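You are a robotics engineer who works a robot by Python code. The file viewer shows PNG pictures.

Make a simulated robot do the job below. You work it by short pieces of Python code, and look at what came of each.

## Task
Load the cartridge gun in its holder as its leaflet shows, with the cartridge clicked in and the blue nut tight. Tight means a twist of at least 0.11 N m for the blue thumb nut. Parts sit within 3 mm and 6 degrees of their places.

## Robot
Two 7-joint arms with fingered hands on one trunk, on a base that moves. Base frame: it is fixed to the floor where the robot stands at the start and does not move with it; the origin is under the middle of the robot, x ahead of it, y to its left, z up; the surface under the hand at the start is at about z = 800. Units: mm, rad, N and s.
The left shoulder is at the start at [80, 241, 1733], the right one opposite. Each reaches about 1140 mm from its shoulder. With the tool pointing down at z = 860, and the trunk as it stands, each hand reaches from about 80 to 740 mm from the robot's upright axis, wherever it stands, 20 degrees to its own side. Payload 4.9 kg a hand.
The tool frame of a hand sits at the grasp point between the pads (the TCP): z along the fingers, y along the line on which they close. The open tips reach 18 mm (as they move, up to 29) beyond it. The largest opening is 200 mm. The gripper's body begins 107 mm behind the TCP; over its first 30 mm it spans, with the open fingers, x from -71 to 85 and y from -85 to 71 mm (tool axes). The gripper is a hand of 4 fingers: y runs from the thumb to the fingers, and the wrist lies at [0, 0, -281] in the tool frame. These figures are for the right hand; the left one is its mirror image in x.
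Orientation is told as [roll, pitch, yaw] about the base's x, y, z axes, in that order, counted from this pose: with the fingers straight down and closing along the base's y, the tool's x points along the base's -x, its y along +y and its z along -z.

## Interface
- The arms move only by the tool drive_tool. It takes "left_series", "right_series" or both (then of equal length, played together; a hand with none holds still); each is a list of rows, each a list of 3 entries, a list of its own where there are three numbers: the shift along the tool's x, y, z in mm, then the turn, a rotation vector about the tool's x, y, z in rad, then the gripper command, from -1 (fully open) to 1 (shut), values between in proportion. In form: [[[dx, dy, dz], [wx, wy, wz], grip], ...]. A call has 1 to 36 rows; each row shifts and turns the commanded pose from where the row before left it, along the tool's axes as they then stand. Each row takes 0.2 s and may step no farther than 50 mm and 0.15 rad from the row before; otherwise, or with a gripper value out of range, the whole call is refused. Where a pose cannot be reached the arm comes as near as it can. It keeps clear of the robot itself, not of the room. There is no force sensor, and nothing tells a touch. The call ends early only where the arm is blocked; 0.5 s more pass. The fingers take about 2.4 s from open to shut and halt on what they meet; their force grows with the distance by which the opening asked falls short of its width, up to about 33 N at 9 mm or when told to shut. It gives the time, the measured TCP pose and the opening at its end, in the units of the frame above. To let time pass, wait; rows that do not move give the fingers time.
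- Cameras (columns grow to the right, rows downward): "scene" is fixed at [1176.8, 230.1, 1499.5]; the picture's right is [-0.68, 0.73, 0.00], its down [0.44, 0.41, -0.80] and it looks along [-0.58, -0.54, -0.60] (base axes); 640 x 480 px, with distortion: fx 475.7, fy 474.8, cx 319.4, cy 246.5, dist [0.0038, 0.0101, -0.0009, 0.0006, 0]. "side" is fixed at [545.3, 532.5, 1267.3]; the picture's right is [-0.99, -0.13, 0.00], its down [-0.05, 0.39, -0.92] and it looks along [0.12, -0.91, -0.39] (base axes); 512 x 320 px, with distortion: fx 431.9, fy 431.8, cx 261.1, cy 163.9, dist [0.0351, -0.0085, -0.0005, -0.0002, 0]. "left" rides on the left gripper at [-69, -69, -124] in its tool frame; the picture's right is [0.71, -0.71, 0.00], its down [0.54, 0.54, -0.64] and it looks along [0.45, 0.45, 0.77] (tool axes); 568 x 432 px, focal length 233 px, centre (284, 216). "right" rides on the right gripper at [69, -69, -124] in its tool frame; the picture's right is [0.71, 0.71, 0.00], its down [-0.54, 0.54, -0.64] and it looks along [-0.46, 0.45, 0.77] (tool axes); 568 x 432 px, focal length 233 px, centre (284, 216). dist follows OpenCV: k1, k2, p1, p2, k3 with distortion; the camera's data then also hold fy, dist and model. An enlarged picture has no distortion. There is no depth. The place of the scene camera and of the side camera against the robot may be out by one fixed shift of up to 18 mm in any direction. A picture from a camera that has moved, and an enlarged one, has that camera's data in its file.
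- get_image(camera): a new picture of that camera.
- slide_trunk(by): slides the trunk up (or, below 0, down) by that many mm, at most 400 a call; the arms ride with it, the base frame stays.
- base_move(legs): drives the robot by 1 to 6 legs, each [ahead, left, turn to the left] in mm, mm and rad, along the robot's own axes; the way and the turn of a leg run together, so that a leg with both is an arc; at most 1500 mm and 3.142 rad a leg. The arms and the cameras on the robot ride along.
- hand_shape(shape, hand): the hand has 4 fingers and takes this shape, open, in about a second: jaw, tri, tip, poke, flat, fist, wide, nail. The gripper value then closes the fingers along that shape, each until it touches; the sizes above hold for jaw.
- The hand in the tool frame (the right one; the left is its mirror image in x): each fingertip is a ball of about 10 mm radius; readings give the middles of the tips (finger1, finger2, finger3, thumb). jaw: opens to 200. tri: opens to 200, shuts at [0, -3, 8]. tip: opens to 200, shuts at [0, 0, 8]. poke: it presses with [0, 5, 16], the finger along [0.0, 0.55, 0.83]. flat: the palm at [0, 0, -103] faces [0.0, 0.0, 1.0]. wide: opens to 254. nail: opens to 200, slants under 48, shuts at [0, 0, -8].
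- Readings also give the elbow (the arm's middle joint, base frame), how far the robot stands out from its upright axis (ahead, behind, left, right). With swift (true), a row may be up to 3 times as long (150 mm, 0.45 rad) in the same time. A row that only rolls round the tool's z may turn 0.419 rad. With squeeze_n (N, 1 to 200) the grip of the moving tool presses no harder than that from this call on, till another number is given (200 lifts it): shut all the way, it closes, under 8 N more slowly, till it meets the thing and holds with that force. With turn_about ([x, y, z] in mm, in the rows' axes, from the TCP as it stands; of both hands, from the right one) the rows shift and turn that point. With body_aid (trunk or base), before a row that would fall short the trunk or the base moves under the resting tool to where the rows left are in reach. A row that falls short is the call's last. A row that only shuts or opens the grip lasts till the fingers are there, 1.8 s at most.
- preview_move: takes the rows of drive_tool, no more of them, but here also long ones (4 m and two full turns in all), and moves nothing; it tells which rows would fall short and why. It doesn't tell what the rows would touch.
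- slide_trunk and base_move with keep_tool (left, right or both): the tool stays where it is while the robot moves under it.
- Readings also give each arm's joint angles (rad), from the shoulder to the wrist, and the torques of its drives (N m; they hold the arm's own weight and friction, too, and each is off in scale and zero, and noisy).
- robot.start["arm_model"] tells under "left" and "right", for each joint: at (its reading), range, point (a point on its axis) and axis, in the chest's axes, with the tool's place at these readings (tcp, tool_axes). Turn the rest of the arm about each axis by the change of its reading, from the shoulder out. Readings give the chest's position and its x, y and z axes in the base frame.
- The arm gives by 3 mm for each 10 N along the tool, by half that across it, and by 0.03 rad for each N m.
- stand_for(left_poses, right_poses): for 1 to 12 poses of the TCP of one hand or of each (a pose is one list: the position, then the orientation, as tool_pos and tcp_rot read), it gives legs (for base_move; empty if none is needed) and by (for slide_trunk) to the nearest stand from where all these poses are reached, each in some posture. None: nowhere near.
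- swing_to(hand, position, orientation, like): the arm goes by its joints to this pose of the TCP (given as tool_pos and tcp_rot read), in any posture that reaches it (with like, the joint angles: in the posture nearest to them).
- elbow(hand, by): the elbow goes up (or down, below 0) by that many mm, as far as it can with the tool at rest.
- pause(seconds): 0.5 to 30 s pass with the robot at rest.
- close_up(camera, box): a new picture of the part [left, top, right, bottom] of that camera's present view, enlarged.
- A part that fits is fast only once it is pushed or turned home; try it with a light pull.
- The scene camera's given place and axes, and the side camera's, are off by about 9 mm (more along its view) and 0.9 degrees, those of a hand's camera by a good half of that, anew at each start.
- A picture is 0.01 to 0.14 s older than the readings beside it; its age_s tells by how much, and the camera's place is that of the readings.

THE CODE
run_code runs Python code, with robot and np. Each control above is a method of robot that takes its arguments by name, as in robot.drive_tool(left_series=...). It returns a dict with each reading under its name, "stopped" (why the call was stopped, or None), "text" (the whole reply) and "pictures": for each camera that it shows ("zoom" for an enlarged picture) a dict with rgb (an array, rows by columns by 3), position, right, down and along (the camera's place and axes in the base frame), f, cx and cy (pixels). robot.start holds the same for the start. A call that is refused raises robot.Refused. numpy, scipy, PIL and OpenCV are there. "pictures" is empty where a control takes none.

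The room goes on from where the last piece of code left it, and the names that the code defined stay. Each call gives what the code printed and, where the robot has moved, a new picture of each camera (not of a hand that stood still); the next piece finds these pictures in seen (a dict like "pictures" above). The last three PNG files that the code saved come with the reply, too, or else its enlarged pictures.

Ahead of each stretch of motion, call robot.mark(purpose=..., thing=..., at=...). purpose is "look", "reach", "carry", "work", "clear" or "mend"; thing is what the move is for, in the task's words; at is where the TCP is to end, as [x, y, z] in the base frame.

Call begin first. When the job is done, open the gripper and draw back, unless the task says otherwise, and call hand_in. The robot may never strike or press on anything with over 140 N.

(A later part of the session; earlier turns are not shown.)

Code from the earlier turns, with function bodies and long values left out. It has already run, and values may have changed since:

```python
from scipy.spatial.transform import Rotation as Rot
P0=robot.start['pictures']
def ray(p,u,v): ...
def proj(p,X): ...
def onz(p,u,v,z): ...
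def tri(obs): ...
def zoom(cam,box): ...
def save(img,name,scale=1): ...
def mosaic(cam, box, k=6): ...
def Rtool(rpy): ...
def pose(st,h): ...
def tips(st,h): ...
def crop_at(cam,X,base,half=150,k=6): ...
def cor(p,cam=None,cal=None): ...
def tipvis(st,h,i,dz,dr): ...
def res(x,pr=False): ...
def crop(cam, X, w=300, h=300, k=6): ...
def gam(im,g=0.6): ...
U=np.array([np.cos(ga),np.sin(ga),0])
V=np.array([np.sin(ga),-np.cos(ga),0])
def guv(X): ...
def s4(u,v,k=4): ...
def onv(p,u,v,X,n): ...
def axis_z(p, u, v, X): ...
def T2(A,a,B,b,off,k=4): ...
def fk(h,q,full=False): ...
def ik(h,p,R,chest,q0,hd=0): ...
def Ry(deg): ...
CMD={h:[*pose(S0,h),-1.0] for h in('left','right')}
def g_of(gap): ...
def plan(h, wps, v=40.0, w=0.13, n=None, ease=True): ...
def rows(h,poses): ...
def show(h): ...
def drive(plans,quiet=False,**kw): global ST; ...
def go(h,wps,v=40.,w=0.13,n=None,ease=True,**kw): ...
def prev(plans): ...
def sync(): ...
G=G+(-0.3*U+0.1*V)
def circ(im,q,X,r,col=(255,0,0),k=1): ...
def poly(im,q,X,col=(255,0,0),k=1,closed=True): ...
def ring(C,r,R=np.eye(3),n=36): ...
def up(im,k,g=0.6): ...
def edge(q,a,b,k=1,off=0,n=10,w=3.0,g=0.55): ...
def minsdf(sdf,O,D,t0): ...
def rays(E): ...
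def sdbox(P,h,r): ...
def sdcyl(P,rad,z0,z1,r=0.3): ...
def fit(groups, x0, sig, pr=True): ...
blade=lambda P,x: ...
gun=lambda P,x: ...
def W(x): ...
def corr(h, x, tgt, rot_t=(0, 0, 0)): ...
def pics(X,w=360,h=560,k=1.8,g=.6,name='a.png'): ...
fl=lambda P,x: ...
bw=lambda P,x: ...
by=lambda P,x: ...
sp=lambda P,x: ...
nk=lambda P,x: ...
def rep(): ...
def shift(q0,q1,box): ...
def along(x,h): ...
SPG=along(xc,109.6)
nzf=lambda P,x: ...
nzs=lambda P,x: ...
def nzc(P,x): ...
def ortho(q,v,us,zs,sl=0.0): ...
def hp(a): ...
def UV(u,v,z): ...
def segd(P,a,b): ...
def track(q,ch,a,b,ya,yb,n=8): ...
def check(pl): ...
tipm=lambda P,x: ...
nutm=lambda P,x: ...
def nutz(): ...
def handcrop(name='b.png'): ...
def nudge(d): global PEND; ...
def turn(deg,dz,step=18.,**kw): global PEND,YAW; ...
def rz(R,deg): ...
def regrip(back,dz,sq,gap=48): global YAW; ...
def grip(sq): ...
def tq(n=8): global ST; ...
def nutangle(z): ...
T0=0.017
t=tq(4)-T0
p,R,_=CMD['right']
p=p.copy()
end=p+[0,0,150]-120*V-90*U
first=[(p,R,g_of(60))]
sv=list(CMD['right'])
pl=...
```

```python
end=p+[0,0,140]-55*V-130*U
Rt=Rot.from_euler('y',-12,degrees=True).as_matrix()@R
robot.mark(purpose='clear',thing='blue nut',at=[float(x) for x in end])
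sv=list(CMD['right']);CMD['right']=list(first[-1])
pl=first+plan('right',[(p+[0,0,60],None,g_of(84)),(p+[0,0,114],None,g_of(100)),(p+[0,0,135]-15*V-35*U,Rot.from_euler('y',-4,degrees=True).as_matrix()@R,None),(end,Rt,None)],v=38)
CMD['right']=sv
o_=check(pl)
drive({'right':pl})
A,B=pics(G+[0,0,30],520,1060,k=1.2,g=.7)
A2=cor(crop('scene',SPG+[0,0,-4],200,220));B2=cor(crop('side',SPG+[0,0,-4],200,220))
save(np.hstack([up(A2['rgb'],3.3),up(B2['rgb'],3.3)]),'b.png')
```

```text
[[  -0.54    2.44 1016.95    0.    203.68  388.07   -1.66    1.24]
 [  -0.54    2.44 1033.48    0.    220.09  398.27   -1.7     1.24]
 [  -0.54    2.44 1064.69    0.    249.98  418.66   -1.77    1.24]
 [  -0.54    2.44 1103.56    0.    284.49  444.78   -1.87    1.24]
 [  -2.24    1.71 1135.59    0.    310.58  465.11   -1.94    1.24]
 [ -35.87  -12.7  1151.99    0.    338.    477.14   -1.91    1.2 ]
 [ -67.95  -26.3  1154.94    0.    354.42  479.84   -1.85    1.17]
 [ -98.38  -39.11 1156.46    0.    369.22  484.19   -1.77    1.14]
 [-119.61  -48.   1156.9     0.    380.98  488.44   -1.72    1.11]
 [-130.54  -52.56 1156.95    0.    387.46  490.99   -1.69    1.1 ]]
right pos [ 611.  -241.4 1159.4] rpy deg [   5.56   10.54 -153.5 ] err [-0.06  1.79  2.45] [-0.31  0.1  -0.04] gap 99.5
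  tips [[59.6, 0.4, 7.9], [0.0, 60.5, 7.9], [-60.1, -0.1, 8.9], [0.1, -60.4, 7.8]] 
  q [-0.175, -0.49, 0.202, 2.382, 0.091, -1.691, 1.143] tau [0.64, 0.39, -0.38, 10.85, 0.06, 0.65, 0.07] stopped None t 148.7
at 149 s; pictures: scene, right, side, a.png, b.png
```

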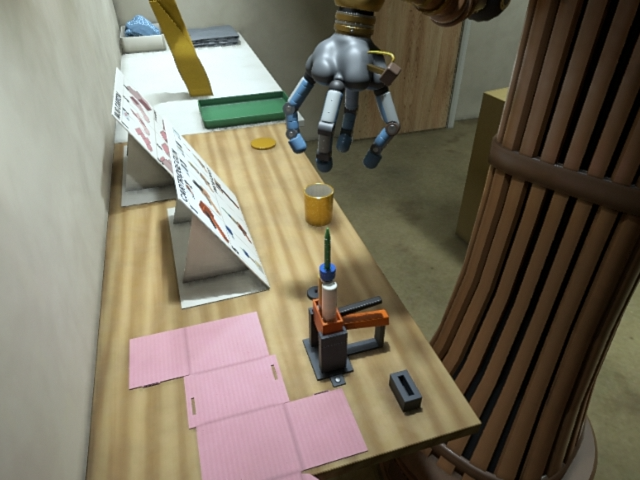

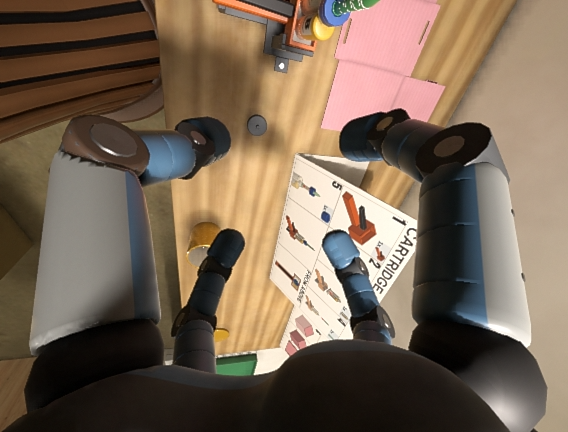

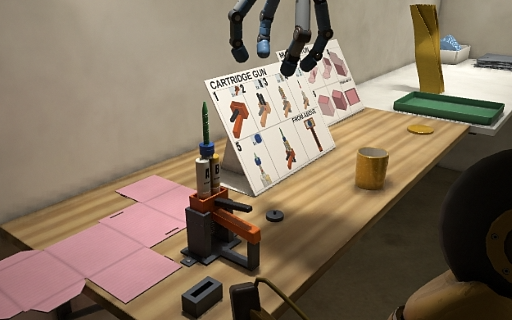

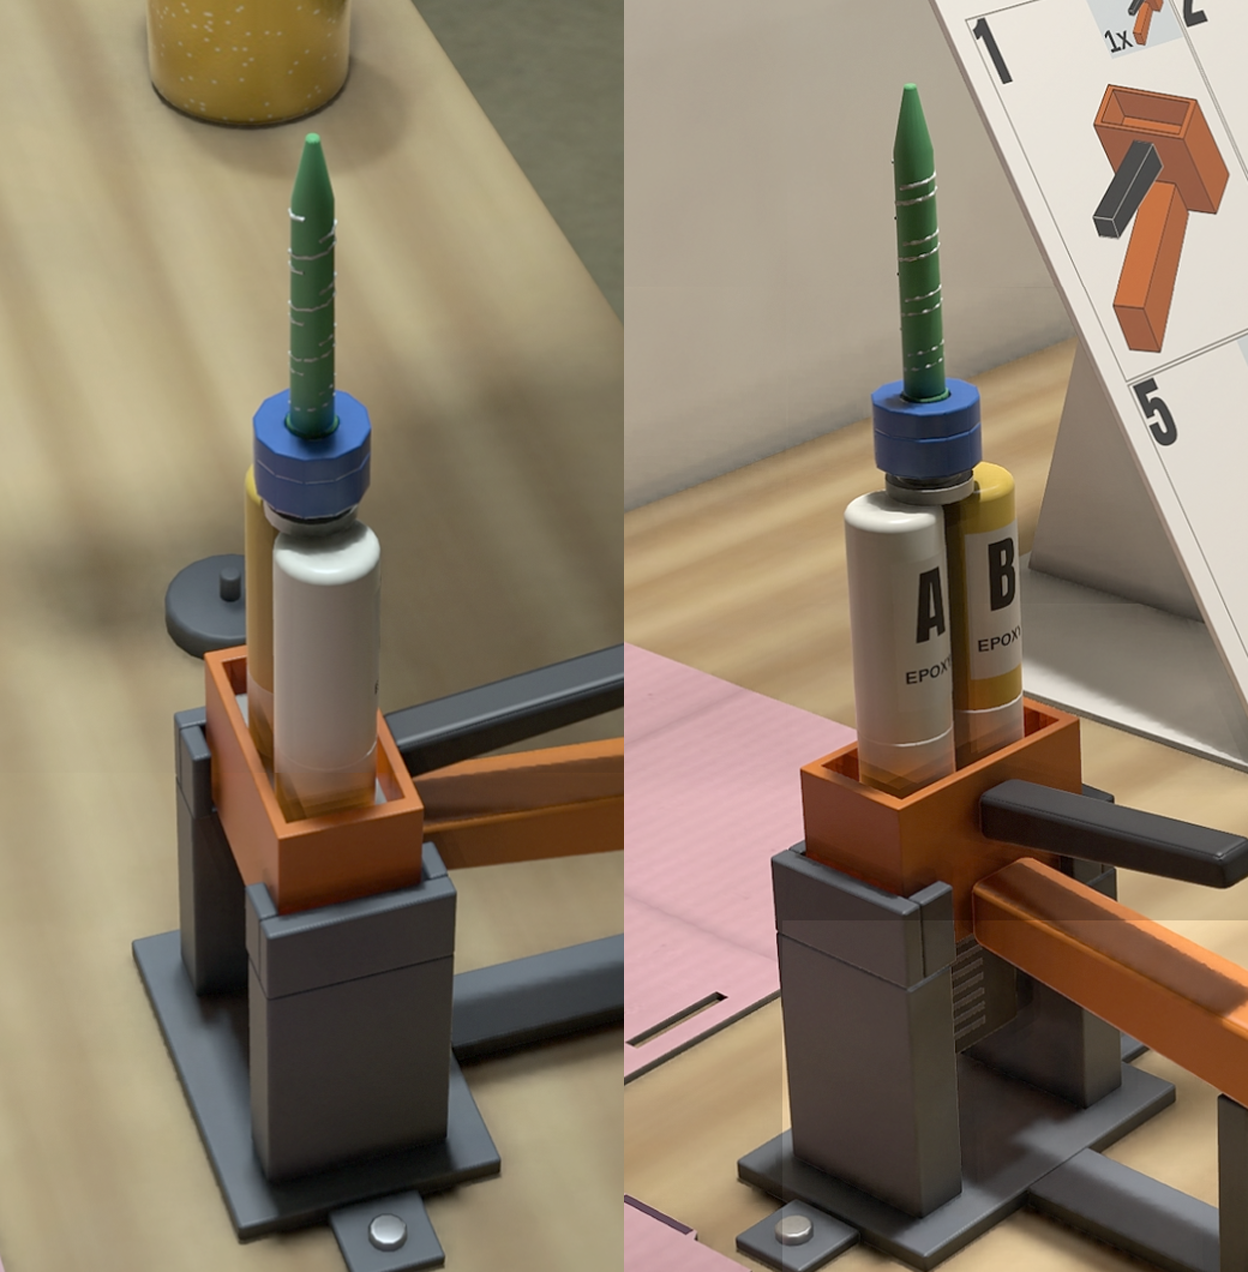

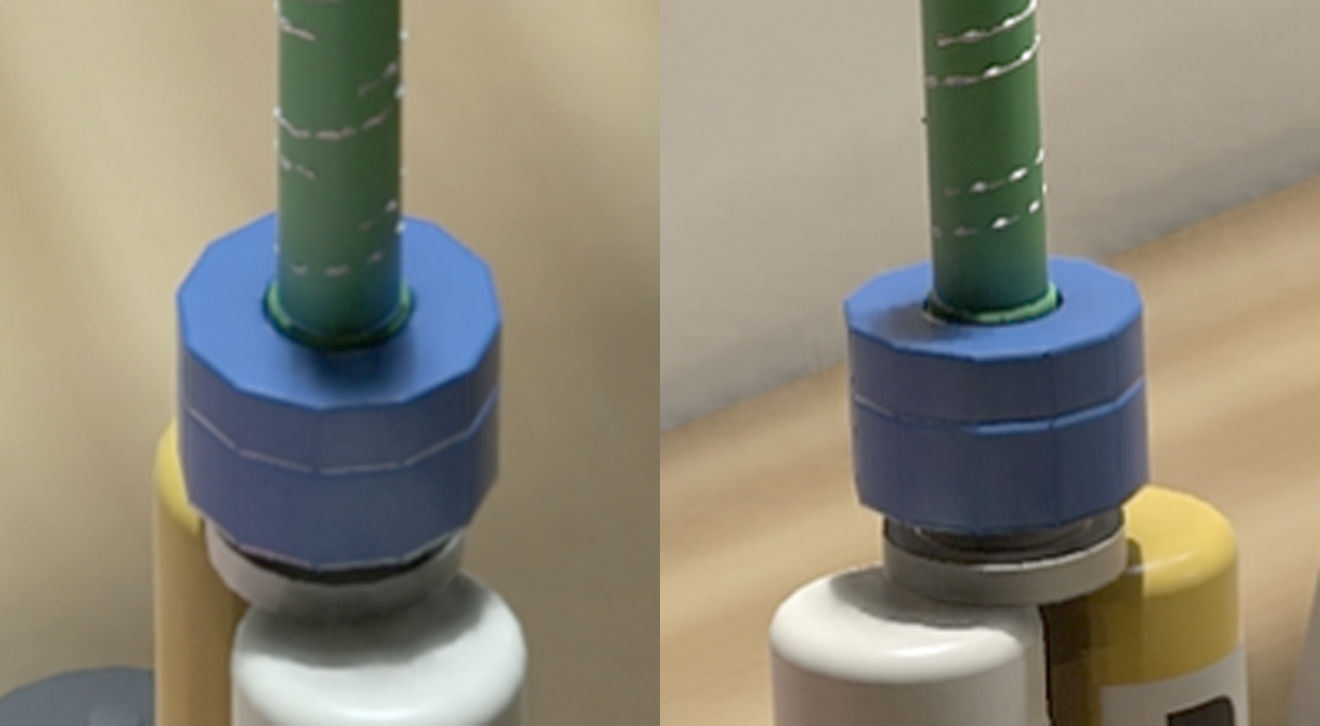

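```python
for nm,a,b in [('nozzle tip',(313,137),(909,86)),('rim C',(422,806),(900,810)),('rim D',(278,839),(800,769))]:
    X,e=T2(A,a,B,b,624,1.2);print(nm,guv(X),e)
X,e=T2(A2,(339,307),B2,(994,305),660,3.3);print('nut top',guv(X),e)
now=robot.get_image(camera='scene')['pictures']['scene']['rgb'];was=P0['scene']['rgb']
save(np.hstack([was[60:480,80:440],now[60:480,80:440]]),'a.png',1.7)
```

```text
nozzle tip [  -0.14    0.07 1093.39] [0.18 0.18]
rim C [ 32.16 -17.09 919.74] [0.16 0.16]
rim D [ 32.12  18.54 919.76] [0.05 0.05]
nut top [  -0.48    0.08 1015.34] [0.08 0.08]
at 149 s; pictures: a.png
```

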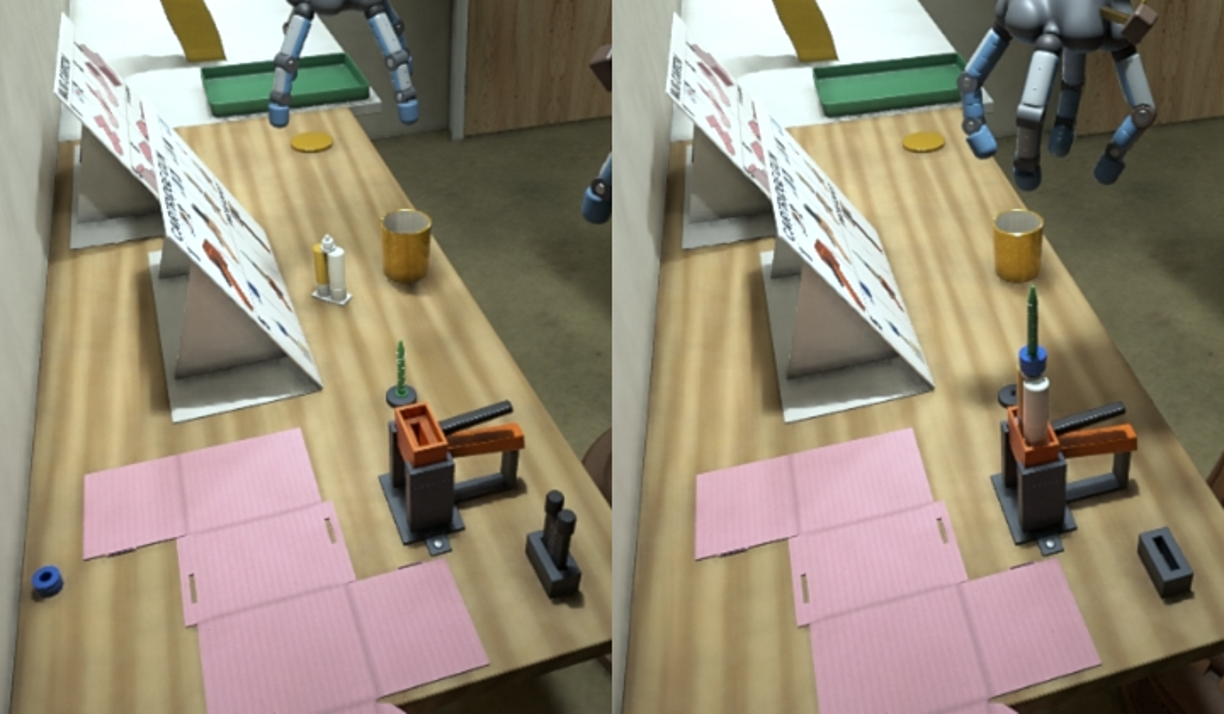

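Request:
hand_in()

```text
Handed in.
```

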